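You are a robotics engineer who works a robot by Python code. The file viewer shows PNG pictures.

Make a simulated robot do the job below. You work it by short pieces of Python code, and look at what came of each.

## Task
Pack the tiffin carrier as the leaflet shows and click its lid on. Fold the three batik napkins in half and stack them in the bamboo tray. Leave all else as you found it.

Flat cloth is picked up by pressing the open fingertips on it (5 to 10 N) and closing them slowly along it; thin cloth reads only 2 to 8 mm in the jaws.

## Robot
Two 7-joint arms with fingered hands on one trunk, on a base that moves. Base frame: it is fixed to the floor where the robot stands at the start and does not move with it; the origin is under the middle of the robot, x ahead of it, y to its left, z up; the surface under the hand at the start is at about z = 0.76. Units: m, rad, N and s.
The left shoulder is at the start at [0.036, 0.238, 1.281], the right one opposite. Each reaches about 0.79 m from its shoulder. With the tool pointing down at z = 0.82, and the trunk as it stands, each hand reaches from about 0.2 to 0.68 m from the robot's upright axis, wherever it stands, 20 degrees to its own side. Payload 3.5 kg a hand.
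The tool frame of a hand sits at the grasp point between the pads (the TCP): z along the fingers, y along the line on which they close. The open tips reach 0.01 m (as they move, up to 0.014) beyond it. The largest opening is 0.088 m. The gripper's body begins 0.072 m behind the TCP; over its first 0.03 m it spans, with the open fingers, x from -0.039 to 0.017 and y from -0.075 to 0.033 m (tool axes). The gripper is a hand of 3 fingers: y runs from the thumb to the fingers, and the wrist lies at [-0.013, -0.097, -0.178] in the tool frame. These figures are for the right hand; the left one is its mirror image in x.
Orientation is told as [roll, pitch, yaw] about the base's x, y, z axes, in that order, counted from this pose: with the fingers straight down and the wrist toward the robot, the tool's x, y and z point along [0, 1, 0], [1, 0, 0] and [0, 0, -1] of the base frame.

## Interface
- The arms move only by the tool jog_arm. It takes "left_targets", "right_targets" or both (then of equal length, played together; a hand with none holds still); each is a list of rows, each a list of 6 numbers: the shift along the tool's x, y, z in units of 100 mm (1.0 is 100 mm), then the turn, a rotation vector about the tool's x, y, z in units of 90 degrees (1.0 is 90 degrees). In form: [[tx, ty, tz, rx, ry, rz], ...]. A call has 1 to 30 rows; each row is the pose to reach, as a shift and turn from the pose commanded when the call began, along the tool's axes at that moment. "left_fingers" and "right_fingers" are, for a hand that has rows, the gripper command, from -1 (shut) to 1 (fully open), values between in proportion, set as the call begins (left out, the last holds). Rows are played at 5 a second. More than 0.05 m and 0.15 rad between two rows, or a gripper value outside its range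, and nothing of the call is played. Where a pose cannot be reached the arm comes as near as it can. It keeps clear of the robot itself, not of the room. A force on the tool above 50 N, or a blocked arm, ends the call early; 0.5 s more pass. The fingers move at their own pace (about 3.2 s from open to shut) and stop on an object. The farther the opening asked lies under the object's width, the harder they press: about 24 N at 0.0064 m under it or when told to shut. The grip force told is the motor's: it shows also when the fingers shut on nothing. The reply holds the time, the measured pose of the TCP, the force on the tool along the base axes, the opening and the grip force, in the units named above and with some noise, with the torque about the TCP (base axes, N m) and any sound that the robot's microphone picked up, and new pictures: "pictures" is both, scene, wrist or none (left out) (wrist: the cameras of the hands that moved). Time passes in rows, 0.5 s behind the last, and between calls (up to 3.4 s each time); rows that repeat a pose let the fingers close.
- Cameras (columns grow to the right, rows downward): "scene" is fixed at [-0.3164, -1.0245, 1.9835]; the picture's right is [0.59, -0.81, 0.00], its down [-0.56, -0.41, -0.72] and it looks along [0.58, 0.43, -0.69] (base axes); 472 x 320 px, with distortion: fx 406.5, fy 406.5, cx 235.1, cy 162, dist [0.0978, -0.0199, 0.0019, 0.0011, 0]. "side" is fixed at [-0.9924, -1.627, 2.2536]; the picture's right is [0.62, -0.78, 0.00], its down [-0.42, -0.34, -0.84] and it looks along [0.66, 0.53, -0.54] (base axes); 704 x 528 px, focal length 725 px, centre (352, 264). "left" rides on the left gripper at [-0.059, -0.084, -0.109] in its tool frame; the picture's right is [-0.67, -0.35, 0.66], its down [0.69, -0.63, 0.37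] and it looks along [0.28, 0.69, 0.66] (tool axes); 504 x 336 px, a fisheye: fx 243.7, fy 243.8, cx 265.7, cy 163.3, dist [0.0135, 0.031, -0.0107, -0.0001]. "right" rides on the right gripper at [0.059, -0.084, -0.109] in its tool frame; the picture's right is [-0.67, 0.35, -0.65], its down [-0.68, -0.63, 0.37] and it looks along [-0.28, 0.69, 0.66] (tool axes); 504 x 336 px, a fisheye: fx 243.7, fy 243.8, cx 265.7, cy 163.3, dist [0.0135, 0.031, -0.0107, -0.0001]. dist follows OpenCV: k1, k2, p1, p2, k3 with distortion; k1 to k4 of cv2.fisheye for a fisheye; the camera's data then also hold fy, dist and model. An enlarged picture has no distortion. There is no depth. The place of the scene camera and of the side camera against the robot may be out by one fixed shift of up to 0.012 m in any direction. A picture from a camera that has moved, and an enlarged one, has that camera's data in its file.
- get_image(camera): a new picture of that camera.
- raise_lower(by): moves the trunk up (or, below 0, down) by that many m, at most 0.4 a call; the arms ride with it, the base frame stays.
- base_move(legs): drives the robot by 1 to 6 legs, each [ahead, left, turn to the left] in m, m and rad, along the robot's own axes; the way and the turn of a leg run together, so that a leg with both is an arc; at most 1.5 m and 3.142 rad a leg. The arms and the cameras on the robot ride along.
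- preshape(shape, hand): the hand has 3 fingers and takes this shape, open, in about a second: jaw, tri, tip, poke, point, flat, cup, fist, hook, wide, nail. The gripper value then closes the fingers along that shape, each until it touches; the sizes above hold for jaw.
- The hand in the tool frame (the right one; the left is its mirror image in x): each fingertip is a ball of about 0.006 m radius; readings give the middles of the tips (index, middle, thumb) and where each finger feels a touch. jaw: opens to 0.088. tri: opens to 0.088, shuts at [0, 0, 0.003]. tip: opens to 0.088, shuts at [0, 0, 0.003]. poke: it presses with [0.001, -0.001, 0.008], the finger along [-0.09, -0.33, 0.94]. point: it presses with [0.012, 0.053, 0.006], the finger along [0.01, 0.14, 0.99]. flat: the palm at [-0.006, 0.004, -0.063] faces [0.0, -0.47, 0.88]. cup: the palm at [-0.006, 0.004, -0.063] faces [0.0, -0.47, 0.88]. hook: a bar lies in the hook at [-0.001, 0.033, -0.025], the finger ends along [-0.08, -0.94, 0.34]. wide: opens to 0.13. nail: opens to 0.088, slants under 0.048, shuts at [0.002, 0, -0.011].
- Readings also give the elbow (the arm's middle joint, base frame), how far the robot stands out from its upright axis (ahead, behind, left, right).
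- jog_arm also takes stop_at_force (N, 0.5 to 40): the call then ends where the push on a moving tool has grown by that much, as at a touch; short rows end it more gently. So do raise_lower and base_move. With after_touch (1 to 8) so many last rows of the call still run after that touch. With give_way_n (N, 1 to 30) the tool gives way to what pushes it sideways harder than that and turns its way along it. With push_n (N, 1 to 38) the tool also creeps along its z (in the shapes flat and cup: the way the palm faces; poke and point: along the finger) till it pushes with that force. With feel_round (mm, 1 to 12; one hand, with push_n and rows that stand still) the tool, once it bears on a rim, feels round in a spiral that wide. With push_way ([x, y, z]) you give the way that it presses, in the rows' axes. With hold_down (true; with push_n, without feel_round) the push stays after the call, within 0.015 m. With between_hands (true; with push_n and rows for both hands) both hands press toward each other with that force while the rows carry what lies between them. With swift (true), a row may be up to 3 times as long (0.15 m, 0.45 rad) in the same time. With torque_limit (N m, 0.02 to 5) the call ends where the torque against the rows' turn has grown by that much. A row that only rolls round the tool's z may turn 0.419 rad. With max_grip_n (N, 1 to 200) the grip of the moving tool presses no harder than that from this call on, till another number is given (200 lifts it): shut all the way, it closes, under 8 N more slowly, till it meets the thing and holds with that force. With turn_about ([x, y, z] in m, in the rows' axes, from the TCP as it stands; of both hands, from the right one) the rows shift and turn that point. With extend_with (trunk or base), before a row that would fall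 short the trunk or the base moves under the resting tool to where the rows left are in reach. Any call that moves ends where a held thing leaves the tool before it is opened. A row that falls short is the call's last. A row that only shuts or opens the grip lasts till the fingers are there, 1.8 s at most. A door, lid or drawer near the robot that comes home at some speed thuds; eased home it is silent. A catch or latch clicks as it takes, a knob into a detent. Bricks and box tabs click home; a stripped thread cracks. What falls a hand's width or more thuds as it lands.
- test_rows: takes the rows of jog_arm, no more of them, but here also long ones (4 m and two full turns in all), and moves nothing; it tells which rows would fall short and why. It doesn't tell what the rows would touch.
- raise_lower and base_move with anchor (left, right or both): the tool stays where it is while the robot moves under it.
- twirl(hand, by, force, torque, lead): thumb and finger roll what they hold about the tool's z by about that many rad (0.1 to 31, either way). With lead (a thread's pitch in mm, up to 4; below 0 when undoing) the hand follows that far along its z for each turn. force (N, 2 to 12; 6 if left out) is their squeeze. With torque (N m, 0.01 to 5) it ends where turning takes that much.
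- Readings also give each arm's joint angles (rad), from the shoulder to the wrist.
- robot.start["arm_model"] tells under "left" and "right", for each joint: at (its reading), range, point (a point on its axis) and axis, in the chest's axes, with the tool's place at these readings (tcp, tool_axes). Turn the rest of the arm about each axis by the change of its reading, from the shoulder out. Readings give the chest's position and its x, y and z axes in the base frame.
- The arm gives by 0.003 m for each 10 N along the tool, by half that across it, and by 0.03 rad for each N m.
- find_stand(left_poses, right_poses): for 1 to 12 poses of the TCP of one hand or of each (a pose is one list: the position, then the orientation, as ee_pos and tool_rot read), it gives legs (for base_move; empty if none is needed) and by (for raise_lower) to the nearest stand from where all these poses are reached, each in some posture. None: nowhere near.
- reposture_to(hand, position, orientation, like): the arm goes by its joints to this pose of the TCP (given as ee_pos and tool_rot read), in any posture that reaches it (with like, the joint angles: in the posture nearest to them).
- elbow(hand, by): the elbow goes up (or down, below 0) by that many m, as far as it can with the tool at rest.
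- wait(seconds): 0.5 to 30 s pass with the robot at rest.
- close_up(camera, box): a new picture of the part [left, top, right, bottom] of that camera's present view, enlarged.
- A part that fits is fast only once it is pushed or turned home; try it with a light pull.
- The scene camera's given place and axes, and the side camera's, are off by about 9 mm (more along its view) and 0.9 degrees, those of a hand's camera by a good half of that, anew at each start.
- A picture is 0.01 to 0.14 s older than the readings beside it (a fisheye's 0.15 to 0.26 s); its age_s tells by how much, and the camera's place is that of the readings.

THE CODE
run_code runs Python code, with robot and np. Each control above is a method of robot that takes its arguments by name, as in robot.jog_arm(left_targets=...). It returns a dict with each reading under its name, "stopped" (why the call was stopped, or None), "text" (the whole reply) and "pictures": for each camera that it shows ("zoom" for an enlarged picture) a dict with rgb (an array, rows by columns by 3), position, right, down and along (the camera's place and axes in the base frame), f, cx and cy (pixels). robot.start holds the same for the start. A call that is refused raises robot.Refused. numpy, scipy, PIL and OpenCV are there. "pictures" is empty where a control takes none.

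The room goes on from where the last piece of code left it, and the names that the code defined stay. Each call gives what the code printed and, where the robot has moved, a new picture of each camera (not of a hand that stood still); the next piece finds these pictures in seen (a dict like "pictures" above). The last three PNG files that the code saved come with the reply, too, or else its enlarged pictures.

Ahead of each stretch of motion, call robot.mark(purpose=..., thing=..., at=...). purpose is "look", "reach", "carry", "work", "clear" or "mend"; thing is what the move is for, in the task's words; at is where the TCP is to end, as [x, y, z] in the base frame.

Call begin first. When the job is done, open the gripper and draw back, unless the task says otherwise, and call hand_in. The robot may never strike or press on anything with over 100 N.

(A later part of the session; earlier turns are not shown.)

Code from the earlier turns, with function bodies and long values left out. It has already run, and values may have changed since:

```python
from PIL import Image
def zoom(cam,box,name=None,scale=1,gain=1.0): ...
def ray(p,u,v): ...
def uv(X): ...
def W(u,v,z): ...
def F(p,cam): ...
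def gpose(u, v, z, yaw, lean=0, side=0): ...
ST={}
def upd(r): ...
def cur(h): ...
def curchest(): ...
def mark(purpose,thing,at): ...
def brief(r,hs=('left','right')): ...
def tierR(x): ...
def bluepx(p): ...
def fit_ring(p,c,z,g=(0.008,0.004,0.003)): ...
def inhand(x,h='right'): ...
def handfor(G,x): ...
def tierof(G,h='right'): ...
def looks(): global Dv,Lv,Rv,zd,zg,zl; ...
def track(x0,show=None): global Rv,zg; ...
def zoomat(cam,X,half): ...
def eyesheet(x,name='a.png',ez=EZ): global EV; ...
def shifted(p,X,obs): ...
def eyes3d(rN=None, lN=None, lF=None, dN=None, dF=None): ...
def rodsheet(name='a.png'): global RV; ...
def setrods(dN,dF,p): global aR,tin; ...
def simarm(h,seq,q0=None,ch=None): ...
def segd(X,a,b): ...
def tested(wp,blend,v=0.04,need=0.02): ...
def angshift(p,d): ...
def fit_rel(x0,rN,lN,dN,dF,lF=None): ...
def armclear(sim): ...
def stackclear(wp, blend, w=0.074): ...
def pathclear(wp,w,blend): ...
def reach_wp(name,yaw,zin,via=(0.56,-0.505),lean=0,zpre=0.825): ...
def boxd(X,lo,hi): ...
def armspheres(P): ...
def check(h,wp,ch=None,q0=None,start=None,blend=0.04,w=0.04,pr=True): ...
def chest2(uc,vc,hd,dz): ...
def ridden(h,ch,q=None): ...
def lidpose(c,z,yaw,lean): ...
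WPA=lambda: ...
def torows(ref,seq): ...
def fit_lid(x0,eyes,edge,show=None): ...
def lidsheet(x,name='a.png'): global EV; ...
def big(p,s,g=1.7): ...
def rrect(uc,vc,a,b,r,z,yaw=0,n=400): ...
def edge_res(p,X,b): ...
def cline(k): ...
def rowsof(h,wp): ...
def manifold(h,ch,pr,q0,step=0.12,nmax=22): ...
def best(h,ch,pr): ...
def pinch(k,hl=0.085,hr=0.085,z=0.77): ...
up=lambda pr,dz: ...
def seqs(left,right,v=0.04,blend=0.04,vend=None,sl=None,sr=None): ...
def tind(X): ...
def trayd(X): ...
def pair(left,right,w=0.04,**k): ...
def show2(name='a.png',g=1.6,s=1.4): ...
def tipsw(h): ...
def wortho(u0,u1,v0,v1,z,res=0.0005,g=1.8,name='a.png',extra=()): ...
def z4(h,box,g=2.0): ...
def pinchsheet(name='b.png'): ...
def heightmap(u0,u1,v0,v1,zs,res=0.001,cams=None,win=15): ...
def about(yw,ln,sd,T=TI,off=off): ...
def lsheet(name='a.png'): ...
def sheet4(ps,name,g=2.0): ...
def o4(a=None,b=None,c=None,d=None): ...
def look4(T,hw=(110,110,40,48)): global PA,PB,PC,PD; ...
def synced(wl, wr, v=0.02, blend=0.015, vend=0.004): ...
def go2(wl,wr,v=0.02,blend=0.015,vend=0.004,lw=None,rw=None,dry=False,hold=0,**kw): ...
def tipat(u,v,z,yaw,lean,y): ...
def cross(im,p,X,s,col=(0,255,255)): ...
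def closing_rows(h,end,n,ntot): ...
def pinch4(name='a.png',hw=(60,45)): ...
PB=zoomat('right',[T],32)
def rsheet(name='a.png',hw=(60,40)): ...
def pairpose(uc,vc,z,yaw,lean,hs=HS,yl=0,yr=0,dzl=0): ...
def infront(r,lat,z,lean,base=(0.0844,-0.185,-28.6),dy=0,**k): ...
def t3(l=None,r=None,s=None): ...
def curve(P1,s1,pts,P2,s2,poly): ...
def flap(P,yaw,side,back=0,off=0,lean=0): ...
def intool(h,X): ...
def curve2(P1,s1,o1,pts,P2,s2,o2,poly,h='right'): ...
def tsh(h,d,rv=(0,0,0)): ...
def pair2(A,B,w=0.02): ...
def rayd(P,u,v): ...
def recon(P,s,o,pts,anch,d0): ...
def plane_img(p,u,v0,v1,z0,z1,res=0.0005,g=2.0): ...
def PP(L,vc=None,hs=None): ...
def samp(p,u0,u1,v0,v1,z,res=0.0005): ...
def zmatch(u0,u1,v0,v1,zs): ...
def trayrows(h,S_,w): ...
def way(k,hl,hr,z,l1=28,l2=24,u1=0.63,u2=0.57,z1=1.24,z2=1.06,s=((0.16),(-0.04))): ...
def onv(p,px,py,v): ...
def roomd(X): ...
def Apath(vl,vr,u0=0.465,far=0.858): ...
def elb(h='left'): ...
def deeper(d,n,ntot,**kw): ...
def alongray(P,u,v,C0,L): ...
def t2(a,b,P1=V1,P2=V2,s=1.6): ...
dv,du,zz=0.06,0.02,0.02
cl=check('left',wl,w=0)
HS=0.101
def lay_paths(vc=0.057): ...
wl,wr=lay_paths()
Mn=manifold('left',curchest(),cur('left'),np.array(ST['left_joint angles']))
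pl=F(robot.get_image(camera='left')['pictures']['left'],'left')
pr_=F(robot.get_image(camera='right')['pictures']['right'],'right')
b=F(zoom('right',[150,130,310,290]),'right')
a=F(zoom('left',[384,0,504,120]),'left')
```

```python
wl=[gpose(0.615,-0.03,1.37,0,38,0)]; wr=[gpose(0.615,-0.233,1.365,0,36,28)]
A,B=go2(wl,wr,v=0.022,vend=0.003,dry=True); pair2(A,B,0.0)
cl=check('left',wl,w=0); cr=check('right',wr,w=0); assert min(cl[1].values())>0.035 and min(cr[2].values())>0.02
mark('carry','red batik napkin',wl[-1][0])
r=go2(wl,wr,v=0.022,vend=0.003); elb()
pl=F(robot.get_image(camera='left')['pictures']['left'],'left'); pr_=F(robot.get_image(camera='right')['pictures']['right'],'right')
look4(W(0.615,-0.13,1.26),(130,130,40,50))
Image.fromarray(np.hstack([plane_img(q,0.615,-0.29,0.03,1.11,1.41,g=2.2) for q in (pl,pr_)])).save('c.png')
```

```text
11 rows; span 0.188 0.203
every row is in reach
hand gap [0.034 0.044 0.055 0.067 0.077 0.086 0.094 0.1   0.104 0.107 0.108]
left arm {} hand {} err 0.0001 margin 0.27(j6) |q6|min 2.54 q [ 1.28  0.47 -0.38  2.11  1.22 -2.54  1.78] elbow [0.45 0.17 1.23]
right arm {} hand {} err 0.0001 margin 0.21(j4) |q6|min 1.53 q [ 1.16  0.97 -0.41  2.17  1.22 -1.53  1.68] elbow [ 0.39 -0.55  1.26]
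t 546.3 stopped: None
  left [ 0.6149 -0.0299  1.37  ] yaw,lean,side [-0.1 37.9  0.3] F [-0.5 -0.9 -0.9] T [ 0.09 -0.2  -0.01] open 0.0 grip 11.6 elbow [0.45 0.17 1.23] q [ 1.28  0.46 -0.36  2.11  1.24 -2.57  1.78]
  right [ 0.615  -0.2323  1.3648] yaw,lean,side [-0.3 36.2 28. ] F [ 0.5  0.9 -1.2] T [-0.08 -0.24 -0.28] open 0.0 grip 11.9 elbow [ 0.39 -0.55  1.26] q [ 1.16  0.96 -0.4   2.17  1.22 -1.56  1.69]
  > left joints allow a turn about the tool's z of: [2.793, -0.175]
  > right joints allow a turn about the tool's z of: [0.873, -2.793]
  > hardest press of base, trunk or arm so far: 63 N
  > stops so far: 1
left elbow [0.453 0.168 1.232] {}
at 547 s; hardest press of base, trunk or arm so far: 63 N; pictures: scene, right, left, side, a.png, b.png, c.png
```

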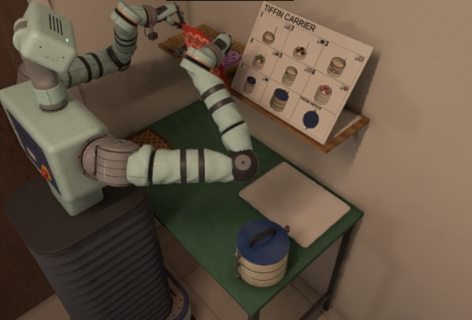

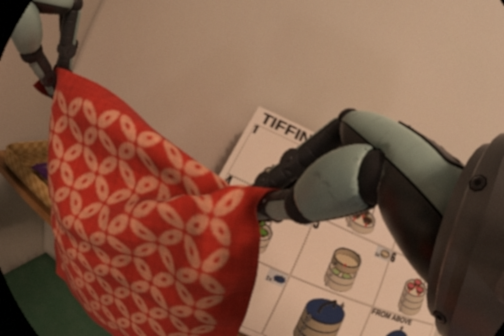

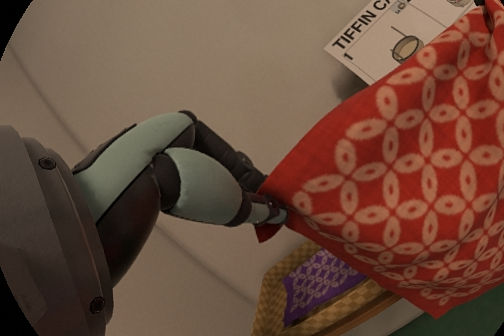

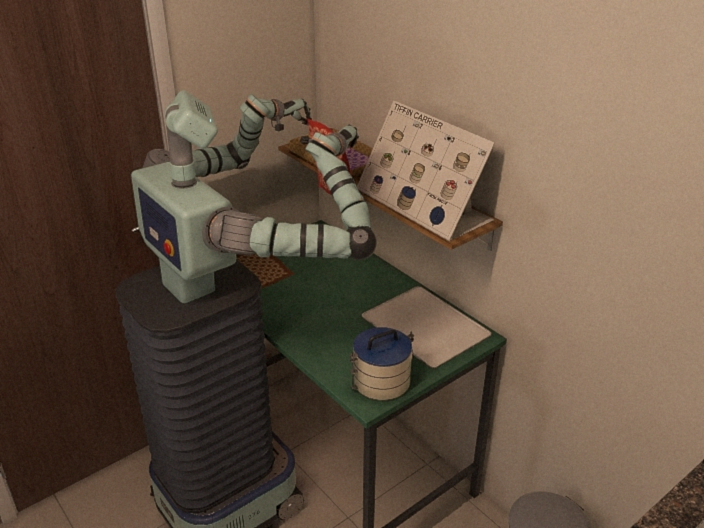

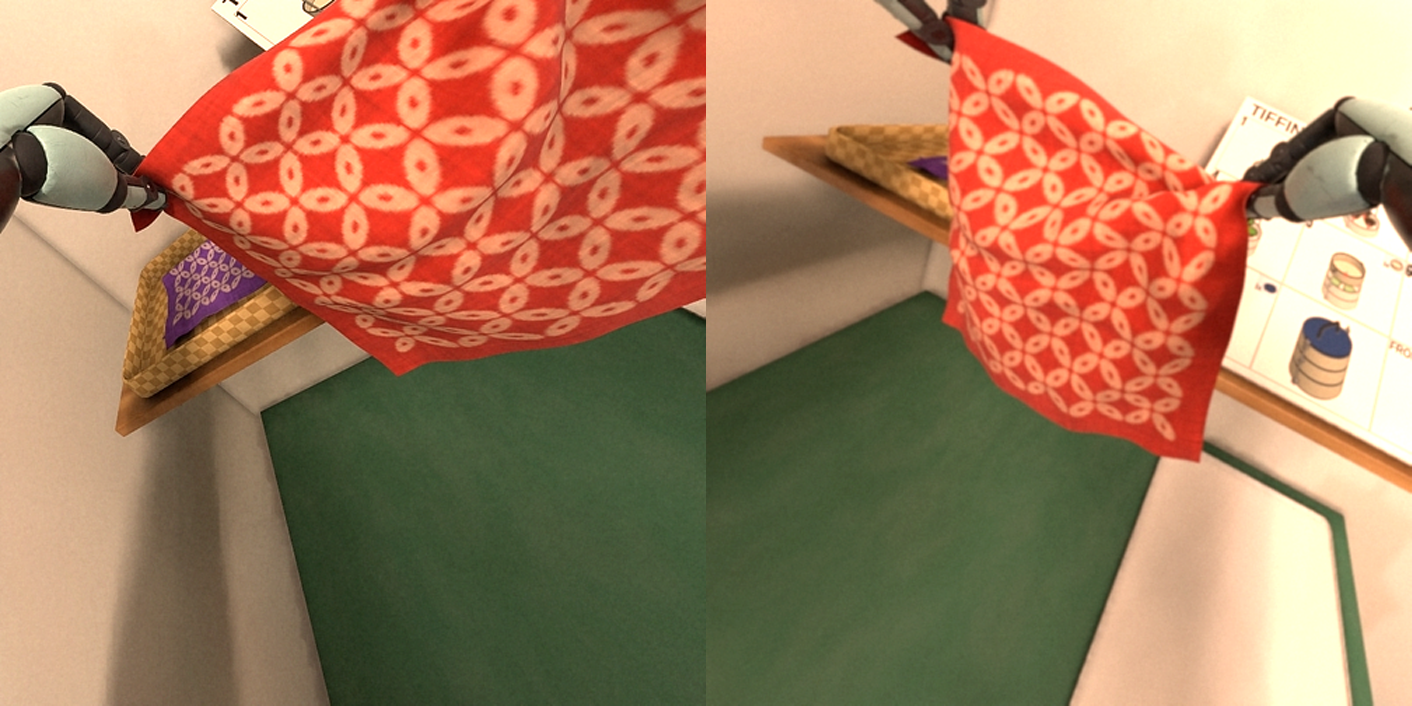

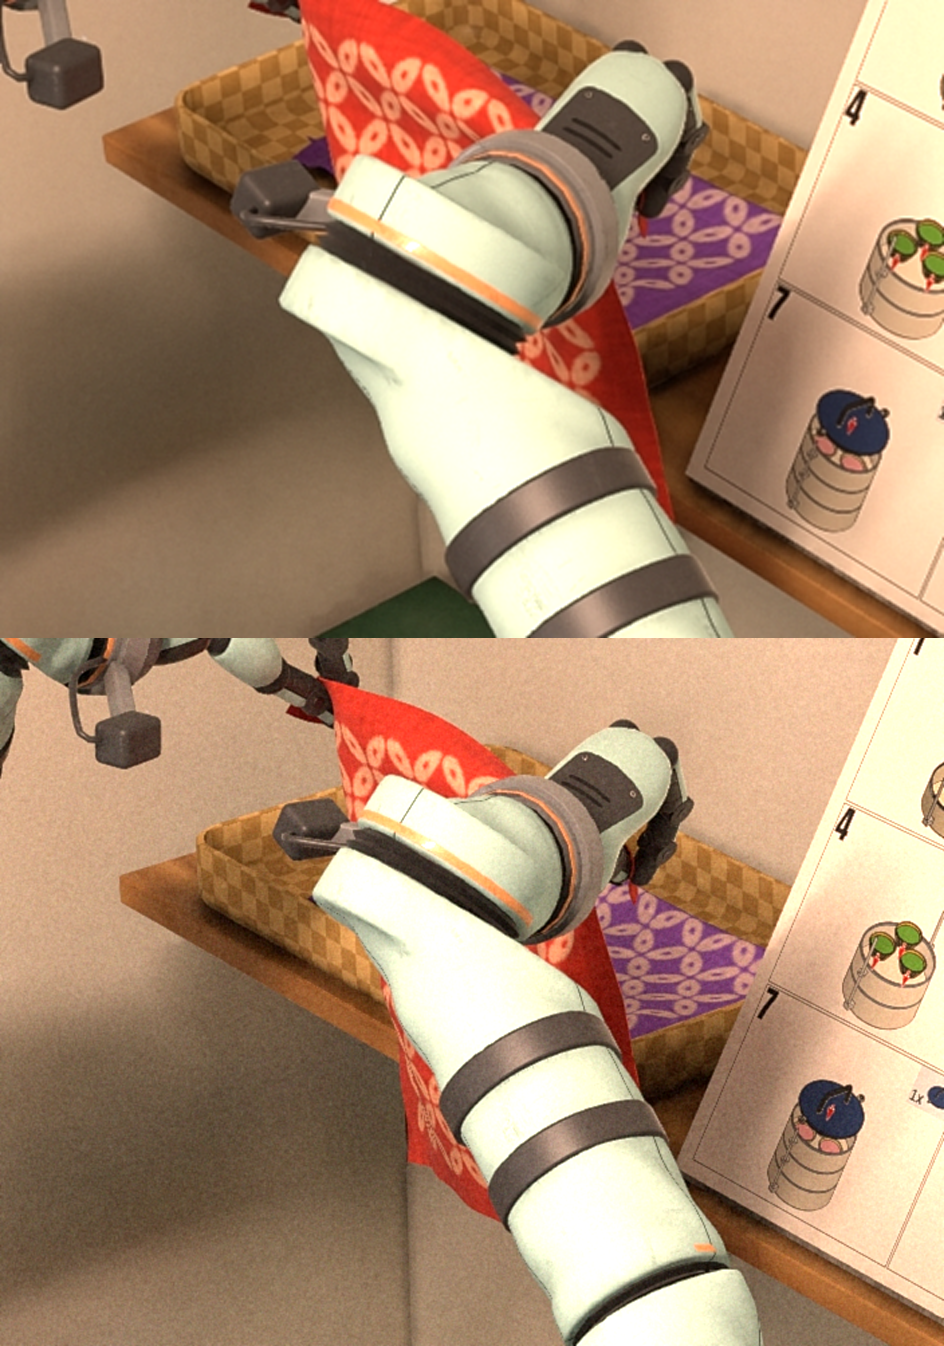

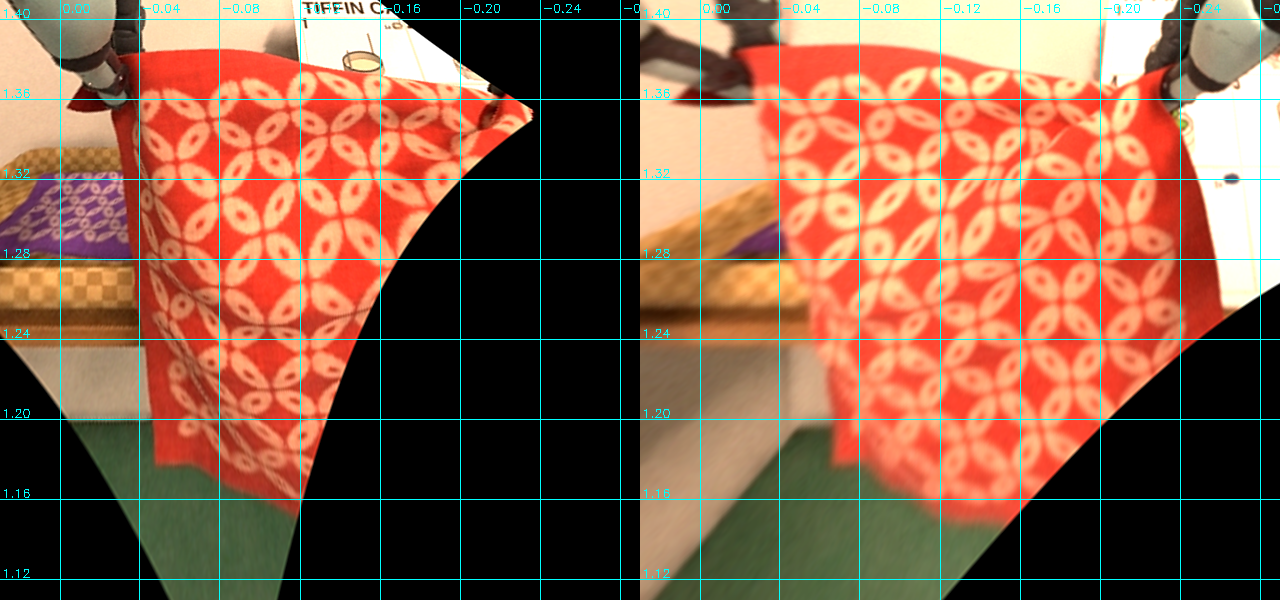

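```python
look4(W(0.62,-0.13,1.26),(150,150,55,60))
for h in ('left','right'): print(h,uv(cur(h)[0]).round(4),np.round(ST[h+'_joint angles'],2)); elb(h)
```

```text
left [ 0.6149 -0.0299  1.37  ] [ 1.28  0.46 -0.36  2.11  1.24 -2.57  1.78]
left elbow [0.453 0.168 1.232] {}
right [ 0.615  -0.2323  1.3648] [ 1.16  0.96 -0.4   2.17  1.22 -1.56  1.69]
right elbow [ 0.392 -0.548  1.26 ] {}
at 547 s; hardest press of base, trunk or arm so far: 63 N; pictures: a.png, b.png
```

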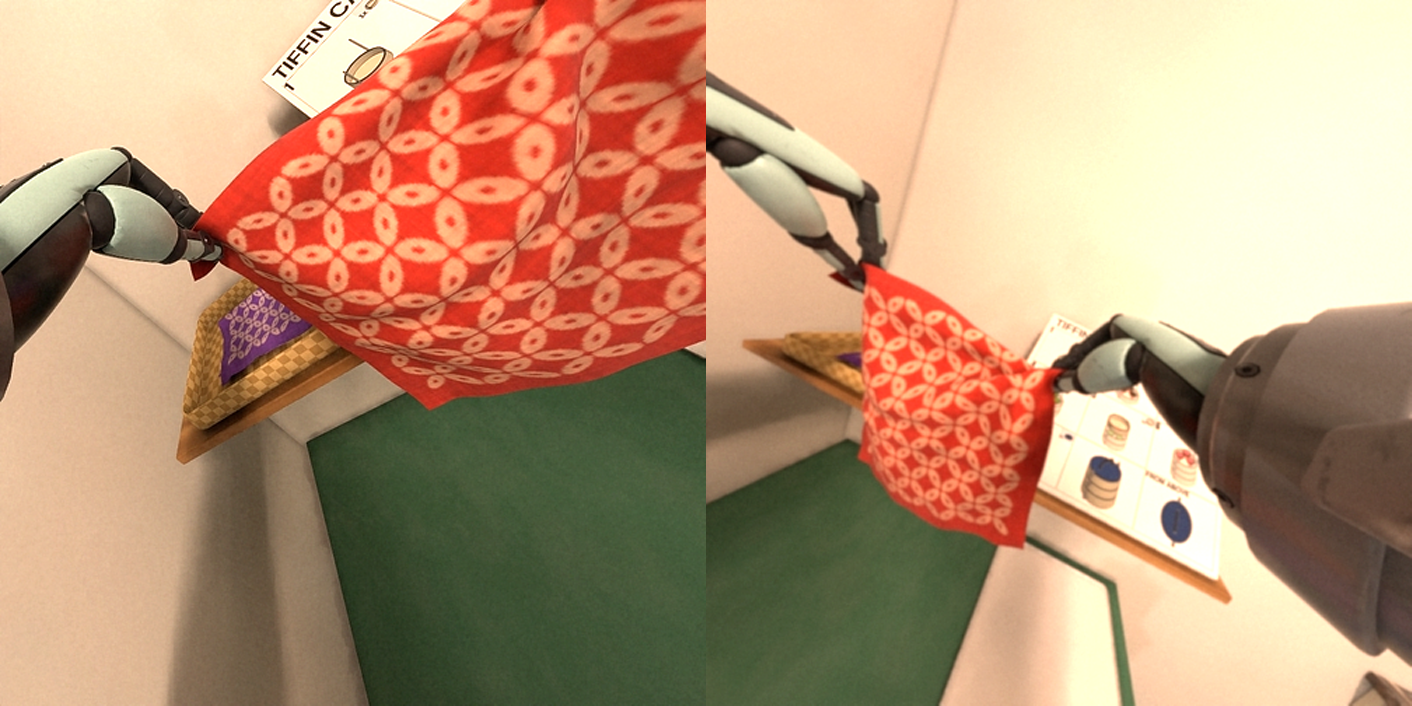

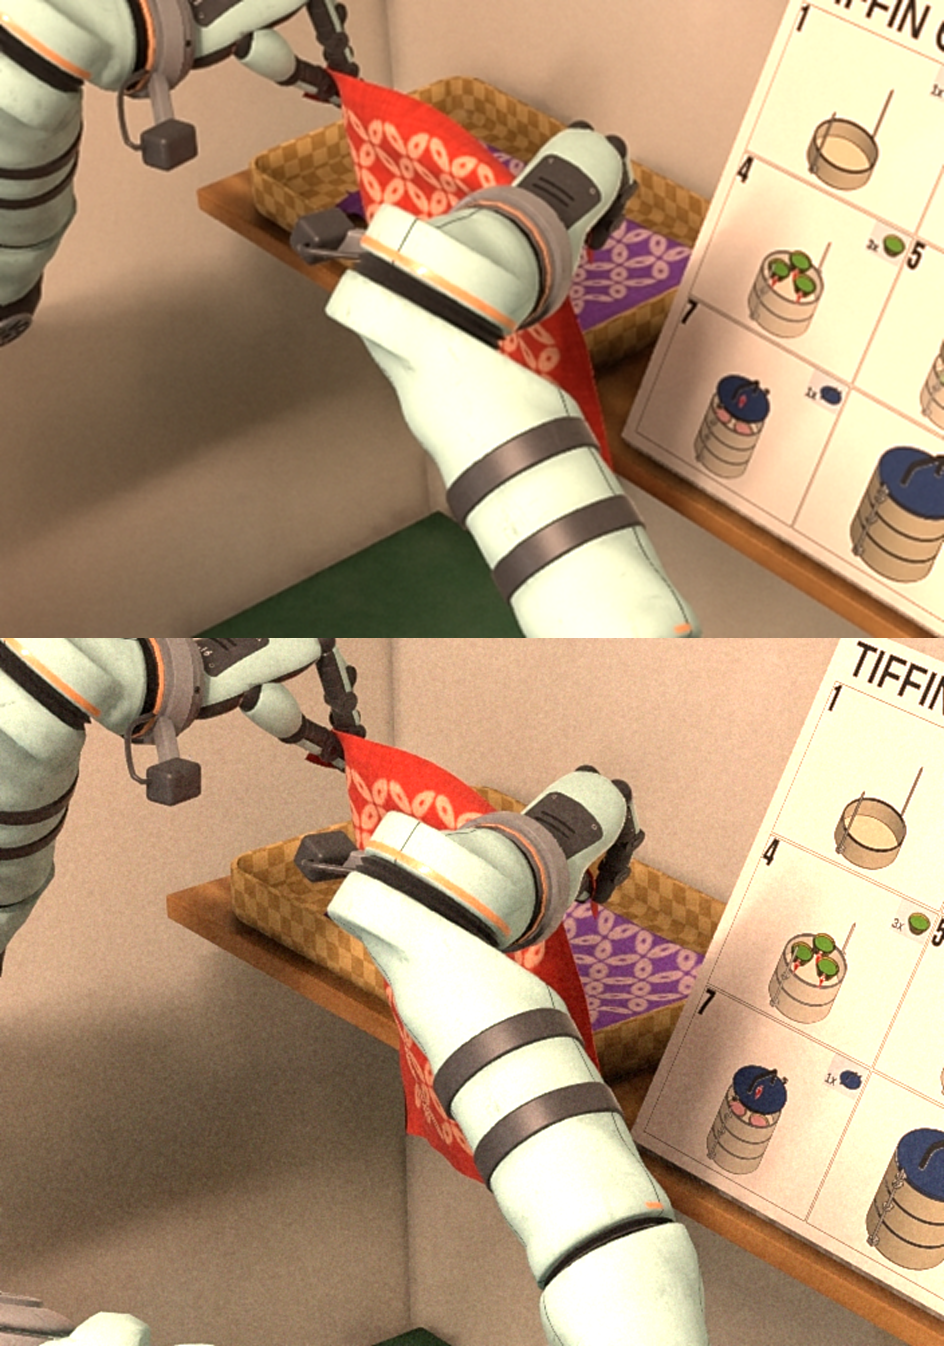

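```python
print('BL',o4((430,409),(858,460),None,(408,1135)))
# bottom right by ray at distance 0.228 from right TCP
o,d=ray(PB,(1022-706)/1.4,547/1.4); pR=cur('right')[0]
for t in np.arange(0.2,0.36,0.02): X=o+t*d; print(round(t,2),uv(X).round(3),round(np.linalg.norm(X-pR),3))
def RP(L,vc,hs=0.1015,sides=None):
    wl=[gpose(u,vc+hs,z,0,ln) for u,z,ln in L]
    wr=[gpose(u,vc-hs,z-0.003,0,ln-2,s) for (u,z,ln),s in zip(L,sides)]
    return wl,wr
L=[(0.635,1.45,40),(0.675,1.445,40),(0.72,1.405,40),(0.84,1.335,42),(0.862,1.292,42),(0.825,1.25,34),(0.775,1.20,22)]
wl,wr=RP(L,0.057,sides=[28,28,26,22,20,18,15])
check('left',wl,w=0.01); check('right',wr,w=0.01)
```

```text
BL (array([ 0.6401, -0.0404,  1.1345]), [0.0006, 0.0002, 0.0008])
0.2 [ 0.575 -0.264  1.245] 0.13
0.22 [ 0.586 -0.268  1.228] 0.144
0.24 [ 0.596 -0.271  1.211] 0.159
0.26 [ 0.606 -0.275  1.195] 0.176
0.28 [ 0.617 -0.278  1.178] 0.193
0.3 [ 0.627 -0.281  1.161] 0.21
0.32 [ 0.637 -0.285  1.144] 0.228
0.34 [ 0.648 -0.288  1.127] 0.246
left arm {'lwall': 0.004, 'frame': 0.01} hand {'bwall': 0.036, 'shelf': 0.024} err 0.0001 margin 0.32(j6) |q6|min 1.07 q [ 0.92  0.59 -0.09  1.51  0.89 -1.58  0.77] elbow [0.4  0.24 1.15]
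right arm {'board': 0.001} hand {'bwall': 0.034, 'shelf': 0.021, 'board': 0.009} err 0.0001 margin 0.35(j4) |q6|min 0.73 q [ 1.45  0.24 -0.87  1.08  0.86 -1.3   1.5 ] elbow [ 0.46 -0.32  1.25]
at 547 s; hardest press of base, trunk or arm so far: 63 N; pictures: none, as the robot has not moved
```

```python
pl=F(robot.get_image(camera='left')['pictures']['left'],'left'); pr=F(robot.get_image(camera='right')['pictures']['right'],'right')
Image.fromarray(np.vstack([big(pl,2,2.0),big(pr,2,2.0)])).save('a.png')
Image.fromarray(np.hstack([plane_img(pl,0.625,-0.32,0.02,1.10,1.40),plane_img(pr,0.625,-0.32,0.02,1.10,1.40)])).save('b.png')
```

```text
at 547 s; hardest press of base, trunk or arm so far: 63 N; pictures: a.png, b.png
```

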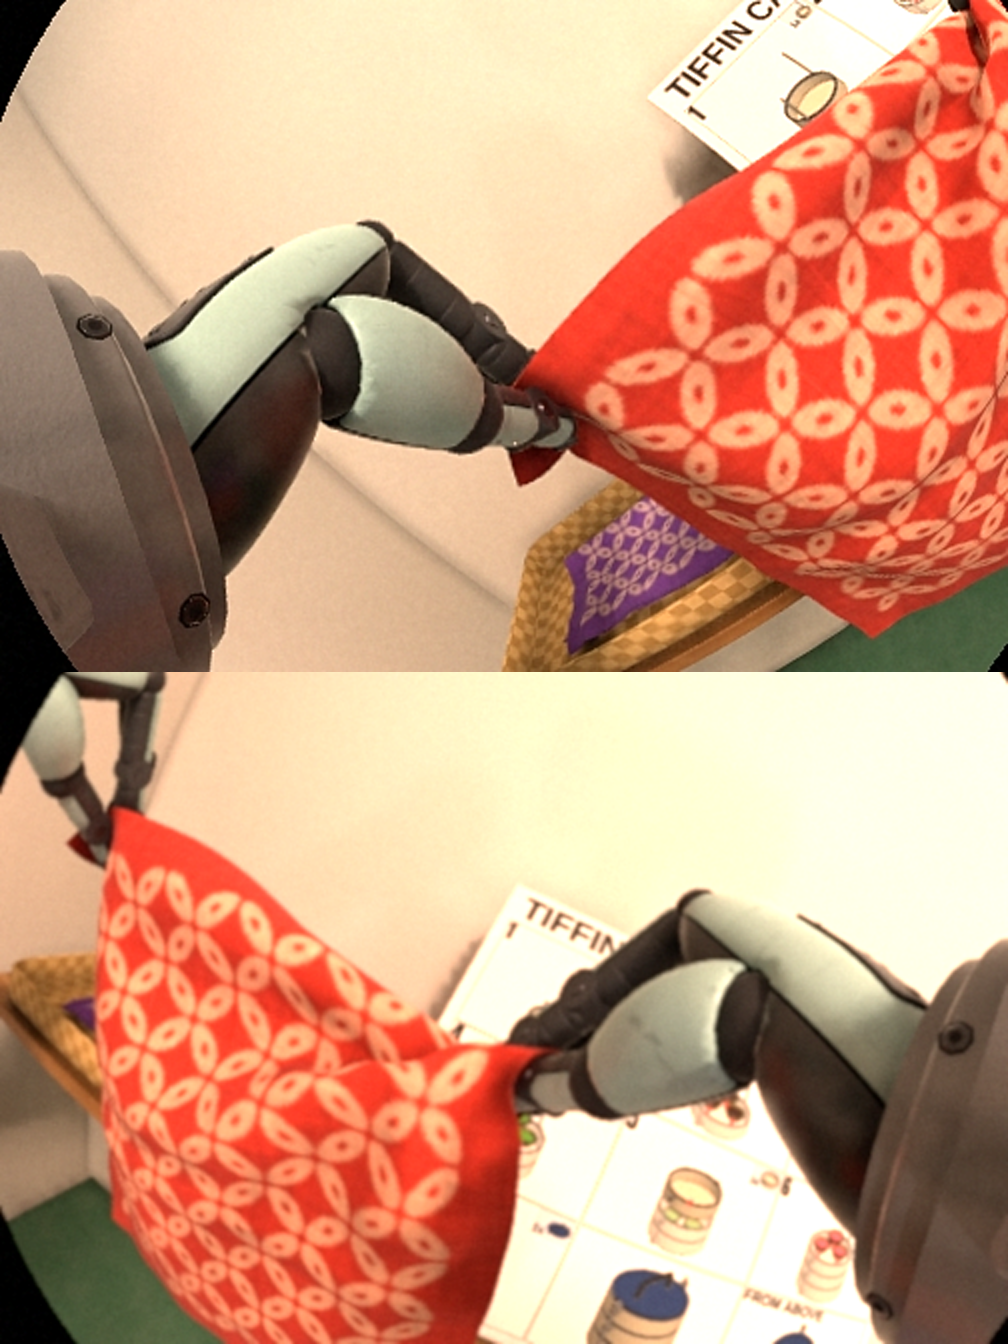

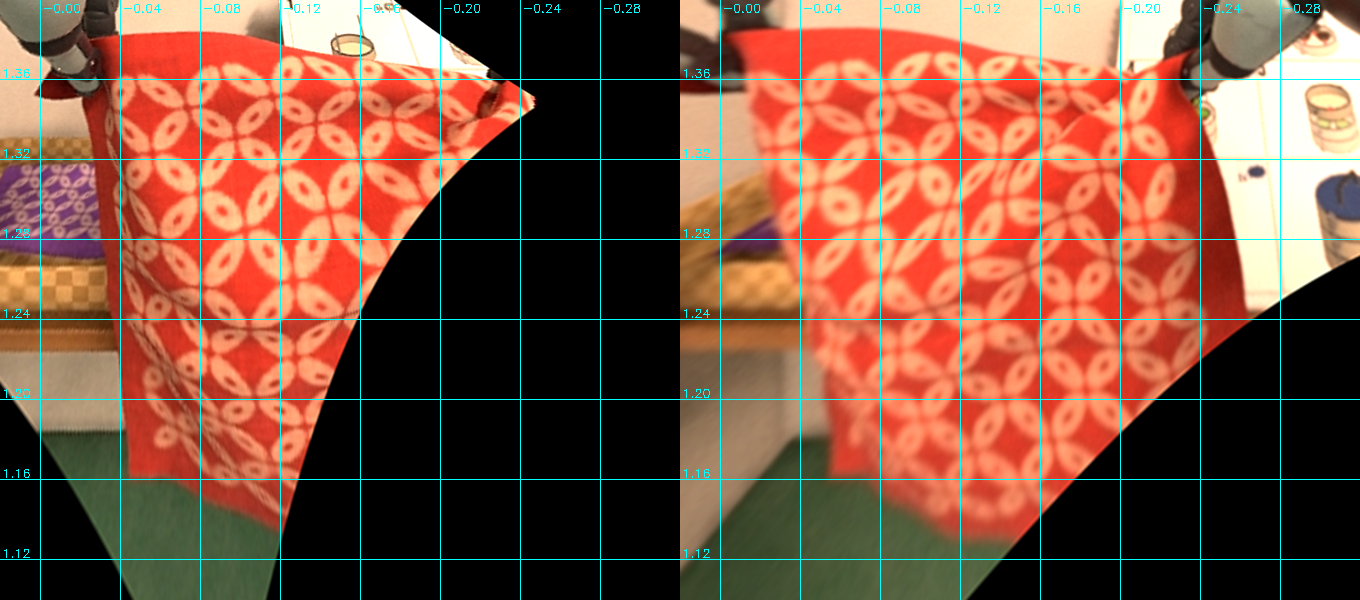

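```python
P1=zoomat('right',[W(0.615,-0.235,1.33)],60); P2=zoomat('right',[W(0.62,-0.24,1.25)],90)
Image.fromarray(np.hstack([big(P1,1.4,2.0),big(P2,1.4,2.0)])).save('a.png')
P3=zoomat('left',[W(0.615,-0.22,1.35)],45); P4=zoomat('side',[W(0.615,-0.24,1.33)],20)
a=big(P3,1.4,2.0); b=big(P4,1.0,2.0); H=min(a.shape[0],b.shape[0])
Image.fromarray(np.hstack([a[:H],b[:H]])).save('b.png')
print(P1['rgb'].shape,P2['rgb'].shape,P3['rgb'].shape,P4['rgb'].shape)
```

```text
(504, 504, 3) (504, 504, 3) (504, 504, 3) (528, 704, 3)
at 547 s; hardest press of base, trunk or arm so far: 63 N; pictures: a.png, b.png
```

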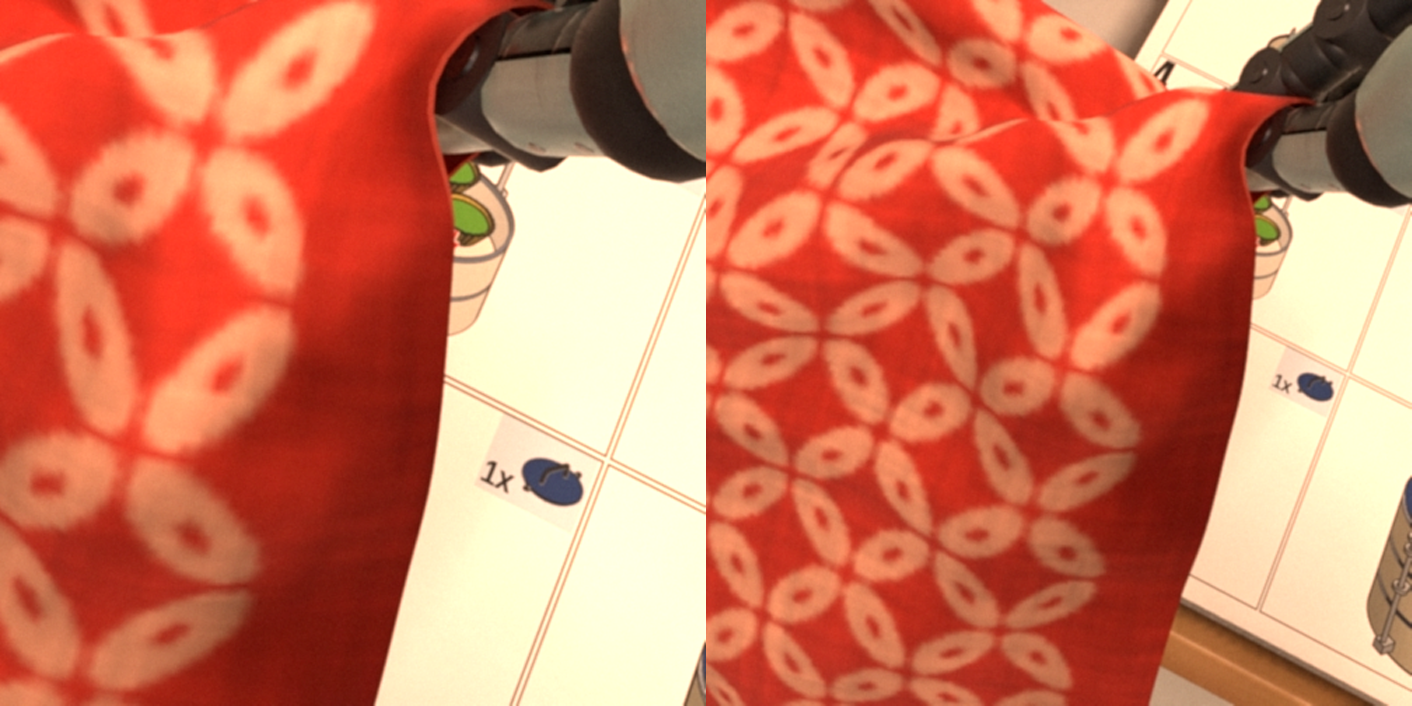

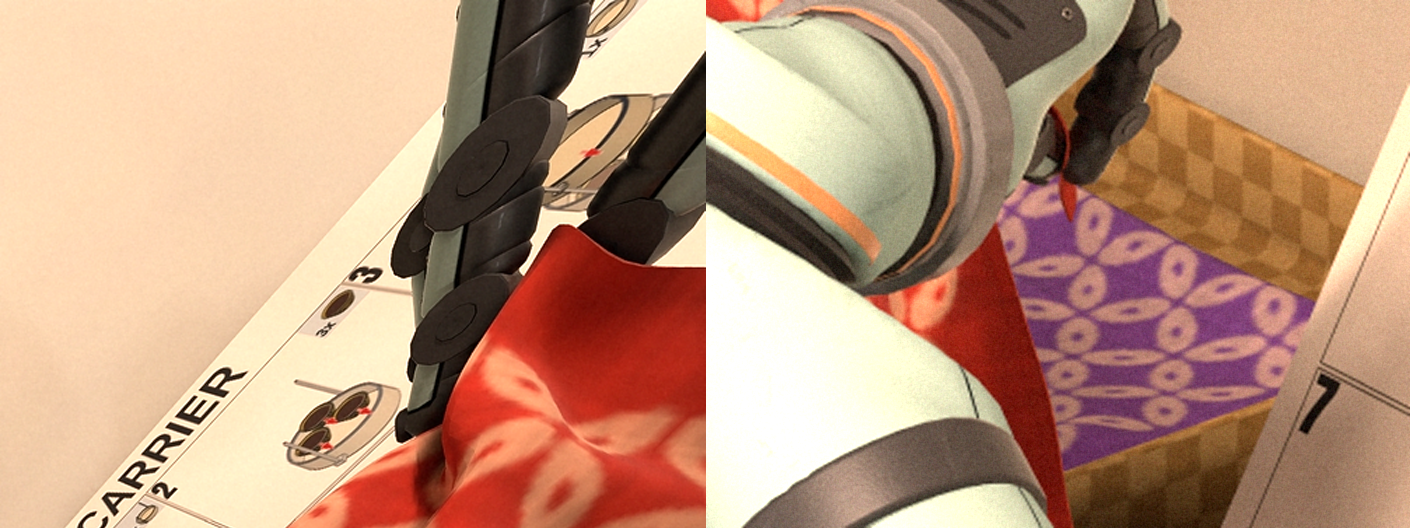

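```python
def RP(L,vc,hs=0.1015):
    wl=[gpose(u,vc+hs,z,0,ln) for u,z,ln,*_ in L]
    wr=[gpose(u+du,vc-hs,z+dz,yw,lr,s) for u,z,ln,du,dz,yw,lr,s in L]
    return wl,wr
L=[(0.635,1.45,40,0,-0.022,0,42,22),(0.675,1.445,40,0,-0.022,0,44,20),(0.72,1.405,40,0,-0.022,0,44,18),(0.84,1.335,42,-0.005,-0.02,0,46,15),(0.862,1.292,42,-0.005,-0.02,0,46,15),(0.825,1.25,34,0.005,-0.01,0,40,15),(0.775,1.20,22,0.01,0,0,30,15)]
wl,wr=RP(L,0.06)
ch=curchest()
for t in manifold('left',ch,cur('left'),np.array(ST['left_joint angles']),step=0.1,nmax=8):
    print(t[0],t[1].round(2),t[2].round(3),round(t[3],2)); 
    if t[1][1]>0.05: check('left',wl,q0=t[1],w=0.01)
check('right',wr,w=0.01)
```

```text
-7 [ 1.5   0.83 -0.72  2.12  1.36 -2.24  1.99] [0.433 0.241 1.326] 0.4
left arm {'lwall': -0.076, 'frame': -0.056} hand {'bwall': 0.036, 'shelf': 0.024} err 0.0001 margin 0.39(j4) |q6|min 0.96 q [ 1.01  0.89 -0.47  1.51  1.05 -1.36  0.97] elbow [0.39 0.3  1.21]
-6 [ 1.46  0.78 -0.67  2.11  1.35 -2.29  1.97] [0.438 0.233 1.312] 0.4
left arm {'lwall': -0.067, 'frame': -0.048} hand {'bwall': 0.036, 'shelf': 0.024} err 0.0001 margin 0.39(j4) |q6|min 0.98 q [ 0.98  0.84 -0.39  1.51  1.02 -1.41  0.94] elbow [0.39 0.29 1.2 ]
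-5 [ 1.43  0.74 -0.61  2.11  1.34 -2.34  1.95] [0.442 0.225 1.298] 0.4
left arm {'lwall': -0.056, 'frame': -0.04} hand {'bwall': 0.036, 'shelf': 0.024} err 0.0001 margin 0.39(j4) |q6|min 1.00 q [ 0.96  0.79 -0.32  1.51  1.   -1.45  0.9 ] elbow [0.39 0.28 1.19]
-4 [ 1.39  0.69 -0.56  2.11  1.33 -2.39  1.92] [0.446 0.215 1.284] 0.4
left arm {'lwall': -0.045, 'frame': -0.031} hand {'bwall': 0.036, 'shelf': 0.024} err 0.0001 margin 0.39(j4) |q6|min 1.02 q [ 0.95  0.74 -0.26  1.51  0.98 -1.48  0.87] elbow [0.39 0.27 1.18]
-3 [ 1.36  0.63 -0.51  2.11  1.31 -2.44  1.89] [0.449 0.204 1.27 ] 0.41
left arm {'lwall': -0.033, 'frame': -0.021} hand {'bwall': 0.036, 'shelf': 0.024} err 0.0001 margin 0.40(j4) |q6|min 1.04 q [ 0.94  0.7  -0.21  1.51  0.95 -1.51  0.84] elbow [0.4  0.26 1.17]
-2 [ 1.33  0.58 -0.46  2.11  1.29 -2.49  1.86] [0.451 0.193 1.257] 0.38
left arm {'lwall': -0.021, 'frame': -0.011} hand {'bwall': 0.036, 'shelf': 0.024} err 0.0001 margin 0.39(j6) |q6|min 1.05 q [ 0.93  0.66 -0.16  1.51  0.93 -1.54  0.81] elbow [0.4  0.26 1.16]
-1 [ 1.31  0.52 -0.41  2.1   1.26 -2.52  1.82] [0.453 0.18  1.244] 0.34
left arm {'lwall': -0.009, 'frame': -0.001} hand {'bwall': 0.036, 'shelf': 0.024} err 0.0001 margin 0.35(j6) |q6|min 1.06 q [ 0.93  0.62 -0.12  1.51  0.91 -1.56  0.78] elbow [0.4  0.25 1.16]
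0 [ 1.28  0.46 -0.37  2.1   1.22 -2.56  1.78] [0.453 0.167 1.232] 0.31
left arm {'lwall': 0.002, 'frame': 0.009} hand {'bwall': 0.036, 'shelf': 0.024} err 0.0001 margin 0.32(j6) |q6|min 1.07 q [ 0.92  0.59 -0.08  1.51  0.89 -1.58  0.76] elbow [0.4  0.24 1.15]
1 [ 1.26  0.4  -0.33  2.1   1.18 -2.58  1.73] [0.453 0.153 1.221] 0.28
left arm {'lwall': 0.014, 'frame': 0.019} hand {'bwall': 0.036, 'shelf': 0.024} err 0.0001 margin 0.29(j6) |q6|min 1.08 q [ 0.92  0.56 -0.05  1.51  0.87 -1.59  0.74] elbow [0.4  0.23 1.15]
2 [ 1.25  0.35 -0.29  2.1   1.14 -2.59  1.67] [0.452 0.14  1.212] 0.27
left arm {'lwall': 0.026, 'frame': 0.03} hand {'bwall': 0.036, 'shelf': 0.024} err 0.0001 margin 0.27(j6) |q6|min 1.09 q [ 0.92  0.54 -0.02  1.51  0.86 -1.61  0.72] elbow [0.4  0.23 1.15]
3 [ 1.23  0.29 -0.26  2.1   1.09 -2.6   1.62] [0.451 0.126 1.203] 0.26
left arm {'lwall': 0.038, 'frame': 0.037} hand {'bwall': 0.036, 'shelf': 0.024} err 0.0001 margin 0.26(j6) |q6|min 1.09 q [ 0.92  0.51  0.01  1.51  0.84 -1.62  0.7 ] elbow [0.4  0.22 1.14]
4 [ 1.22  0.24 -0.22  2.1   1.04 -2.6   1.56] [0.449 0.114 1.196] 0.26
left arm {'lwall': 0.049, 'frame': 0.043} hand {'bwall': 0.036, 'shelf': 0.024} err 0.0001 margin 0.26(j6) |q6|min 1.10 q [ 0.92  0.49  0.03  1.51  0.83 -1.63  0.68] elbow [0.41 0.22 1.14]
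5 [ 1.21  0.19 -0.19  2.1   0.99 -2.59  1.5 ] [0.447 0.101 1.19 ] 0.27
left arm {'lwall': 0.056, 'frame': 0.048} hand {'bwall': 0.036, 'shelf': 0.024} err 0.0001 margin 0.27(j6) |q6|min 1.11 q [ 0.92  0.46  0.06  1.51  0.81 -1.64  0.66] elbow [0.41 0.21 1.14]
6 [ 1.2   0.15 -0.17  2.1   0.93 -2.58  1.44] [0.444 0.09  1.185] 0.28
left arm {'lwall': 0.063, 'frame': 0.054} hand {'bwall': 0.036, 'shelf': 0.024} err 0.0001 margin 0.28(j6) |q6|min 1.11 q [ 0.92  0.44  0.09  1.51  0.79 -1.65  0.64] elbow [0.41 0.2  1.14]
7 [ 1.2   0.1  -0.14  2.1   0.87 -2.57  1.37] [0.441 0.078 1.18 ] 0.29
left arm {'lwall': 0.069, 'frame': 0.06} hand {'bwall': 0.036, 'shelf': 0.024} err 0.0001 margin 0.28(j6) |q6|min 1.12 q [ 0.92  0.42  0.11  1.51  0.78 -1.66  0.62] elbow [0.41 0.2  1.13]
right arm {'board': 0.023} hand {'bwall': 0.039, 'shelf': 0.023, 'board': 0.031} err 0.0001 margin 0.35(j4) |q6|min 0.81 q [ 1.45  0.28 -0.99  1.14  0.66 -1.18  1.63] elbow [ 0.46 -0.34  1.25]
at 547 s; hardest press of base, trunk or arm so far: 63 N; pictures: none, as the robot has not moved
```

```python
mark('carry','red batik napkin',cur('left')[0])
r=upd(robot.elbow(hand='left',by=-0.042)); brief(r)
elb('left')
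check('left',wl,w=0.01); check('right',wr,w=0.01)
A,B=go2(wl[:2],wr[:2],v=0.025,blend=0.03,dry=True)
```

```text
t 547.6 stopped: None
  left [ 0.6149 -0.0303  1.3702] yaw,lean,side [-0.1 37.9  0.2] F [ 0.  -0.2 -0.8] T [ 0.03 -0.13  0.03] open 0.0 grip 12.2 elbow [0.45 0.11 1.2 ] q [ 1.22  0.22 -0.2   2.11  1.04 -2.62  1.55]
  right [ 0.6154 -0.2328  1.3648] yaw,lean,side [-0.3 36.3 28. ] F [ 1.1  1.6 -0.9] T [-0.07 -0.07 -0.19] open 0.0 grip 11.9 elbow [ 0.39 -0.55  1.26] q [ 1.17  0.96 -0.4   2.17  1.22 -1.56  1.69]
  > hardest press of base, trunk or arm so far: 63 N
  > stops so far: 1
left elbow [0.449 0.108 1.194] {}
left arm {'lwall': 0.052, 'frame': 0.045} hand {'bwall': 0.036, 'shelf': 0.024} err 0.0001 margin 0.26(j6) |q6|min 1.11 q [ 0.92  0.48  0.04  1.51  0.82 -1.64  0.67] elbow [0.41 0.21 1.14]
right arm {'board': 0.023} hand {'bwall': 0.039, 'shelf': 0.023, 'board': 0.031} err 0.0001 margin 0.35(j4) |q6|min 0.81 q [ 1.45  0.28 -0.99  1.14  0.66 -1.18  1.63] elbow [ 0.46 -0.34  1.25]
14 rows; span 0.203 0.204
every row is in reach
at 548 s; hardest press of base, trunk or arm so far: 63 N; pictures: scene, side
```

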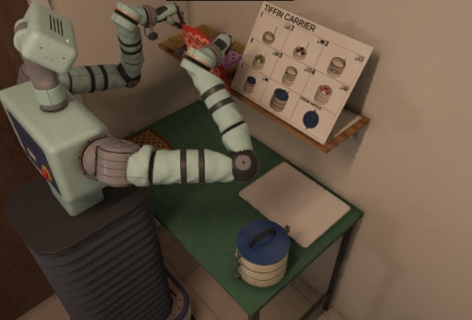

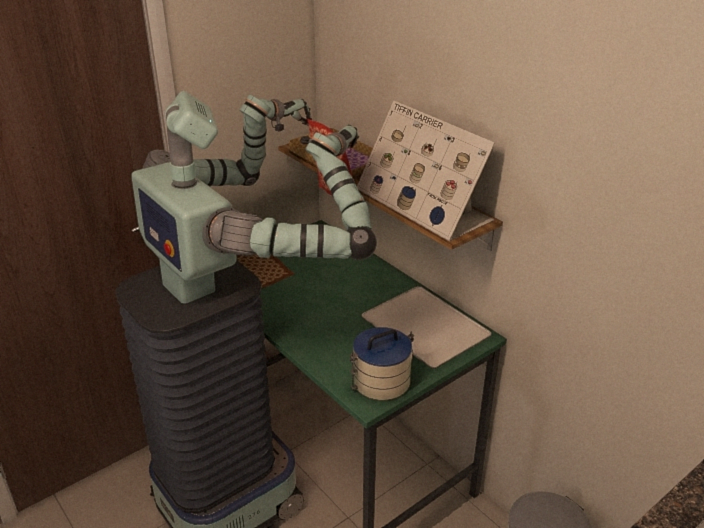

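```python
L1=[(0.63,1.452,40,0,-0.022,0,42,22),(0.672,1.448,40,0,-0.022,0,44,20)]
a,b=RP(L1[:1],0.04); c,d=RP(L1[1:],0.06)
mark('carry','red batik napkin',c[0][0])
go2(a+c,b+d,v=0.025,blend=0.03)
elb('left')
look4(W(0.68,0.06,1.30),(150,150,55,50))
```

```text
t 552.2 stopped: None
  left [0.6718 0.161  1.447 ] yaw,lean,side [ 0.2 40.3 -0.1] F [ 1.4  1.2 -0.5] T [-0.09  0.01 -0.27] open 0.0 grip 11.4 elbow [0.44 0.22 1.24] q [ 1.25  0.58  0.2   1.84  1.12 -2.18  0.95]
  right [ 0.6717 -0.0415  1.4251] yaw,lean,side [-0.  43.7 20.1] F [ 0.3  1.  -0.5] T [-0.17  0.09 -0.14] open 0.0 grip 12.1 elbow [ 0.46 -0.36  1.34] q [ 1.66  0.44 -0.76  1.62  0.89 -1.67  1.78]
  > left joints allow a turn about the tool's z of: [2.269, -2.094]
  > right joints allow a turn about the tool's z of: [1.222, -2.443]
  > hardest press of base, trunk or arm so far: 63 N
  > stops so far: 1
left elbow [0.442 0.22  1.24 ] {'lwall': 0.051, 'frame': 0.052}
at 553 s; hardest press of base, trunk or arm so far: 63 N; pictures: scene, right, left, side, a.png, b.png
```

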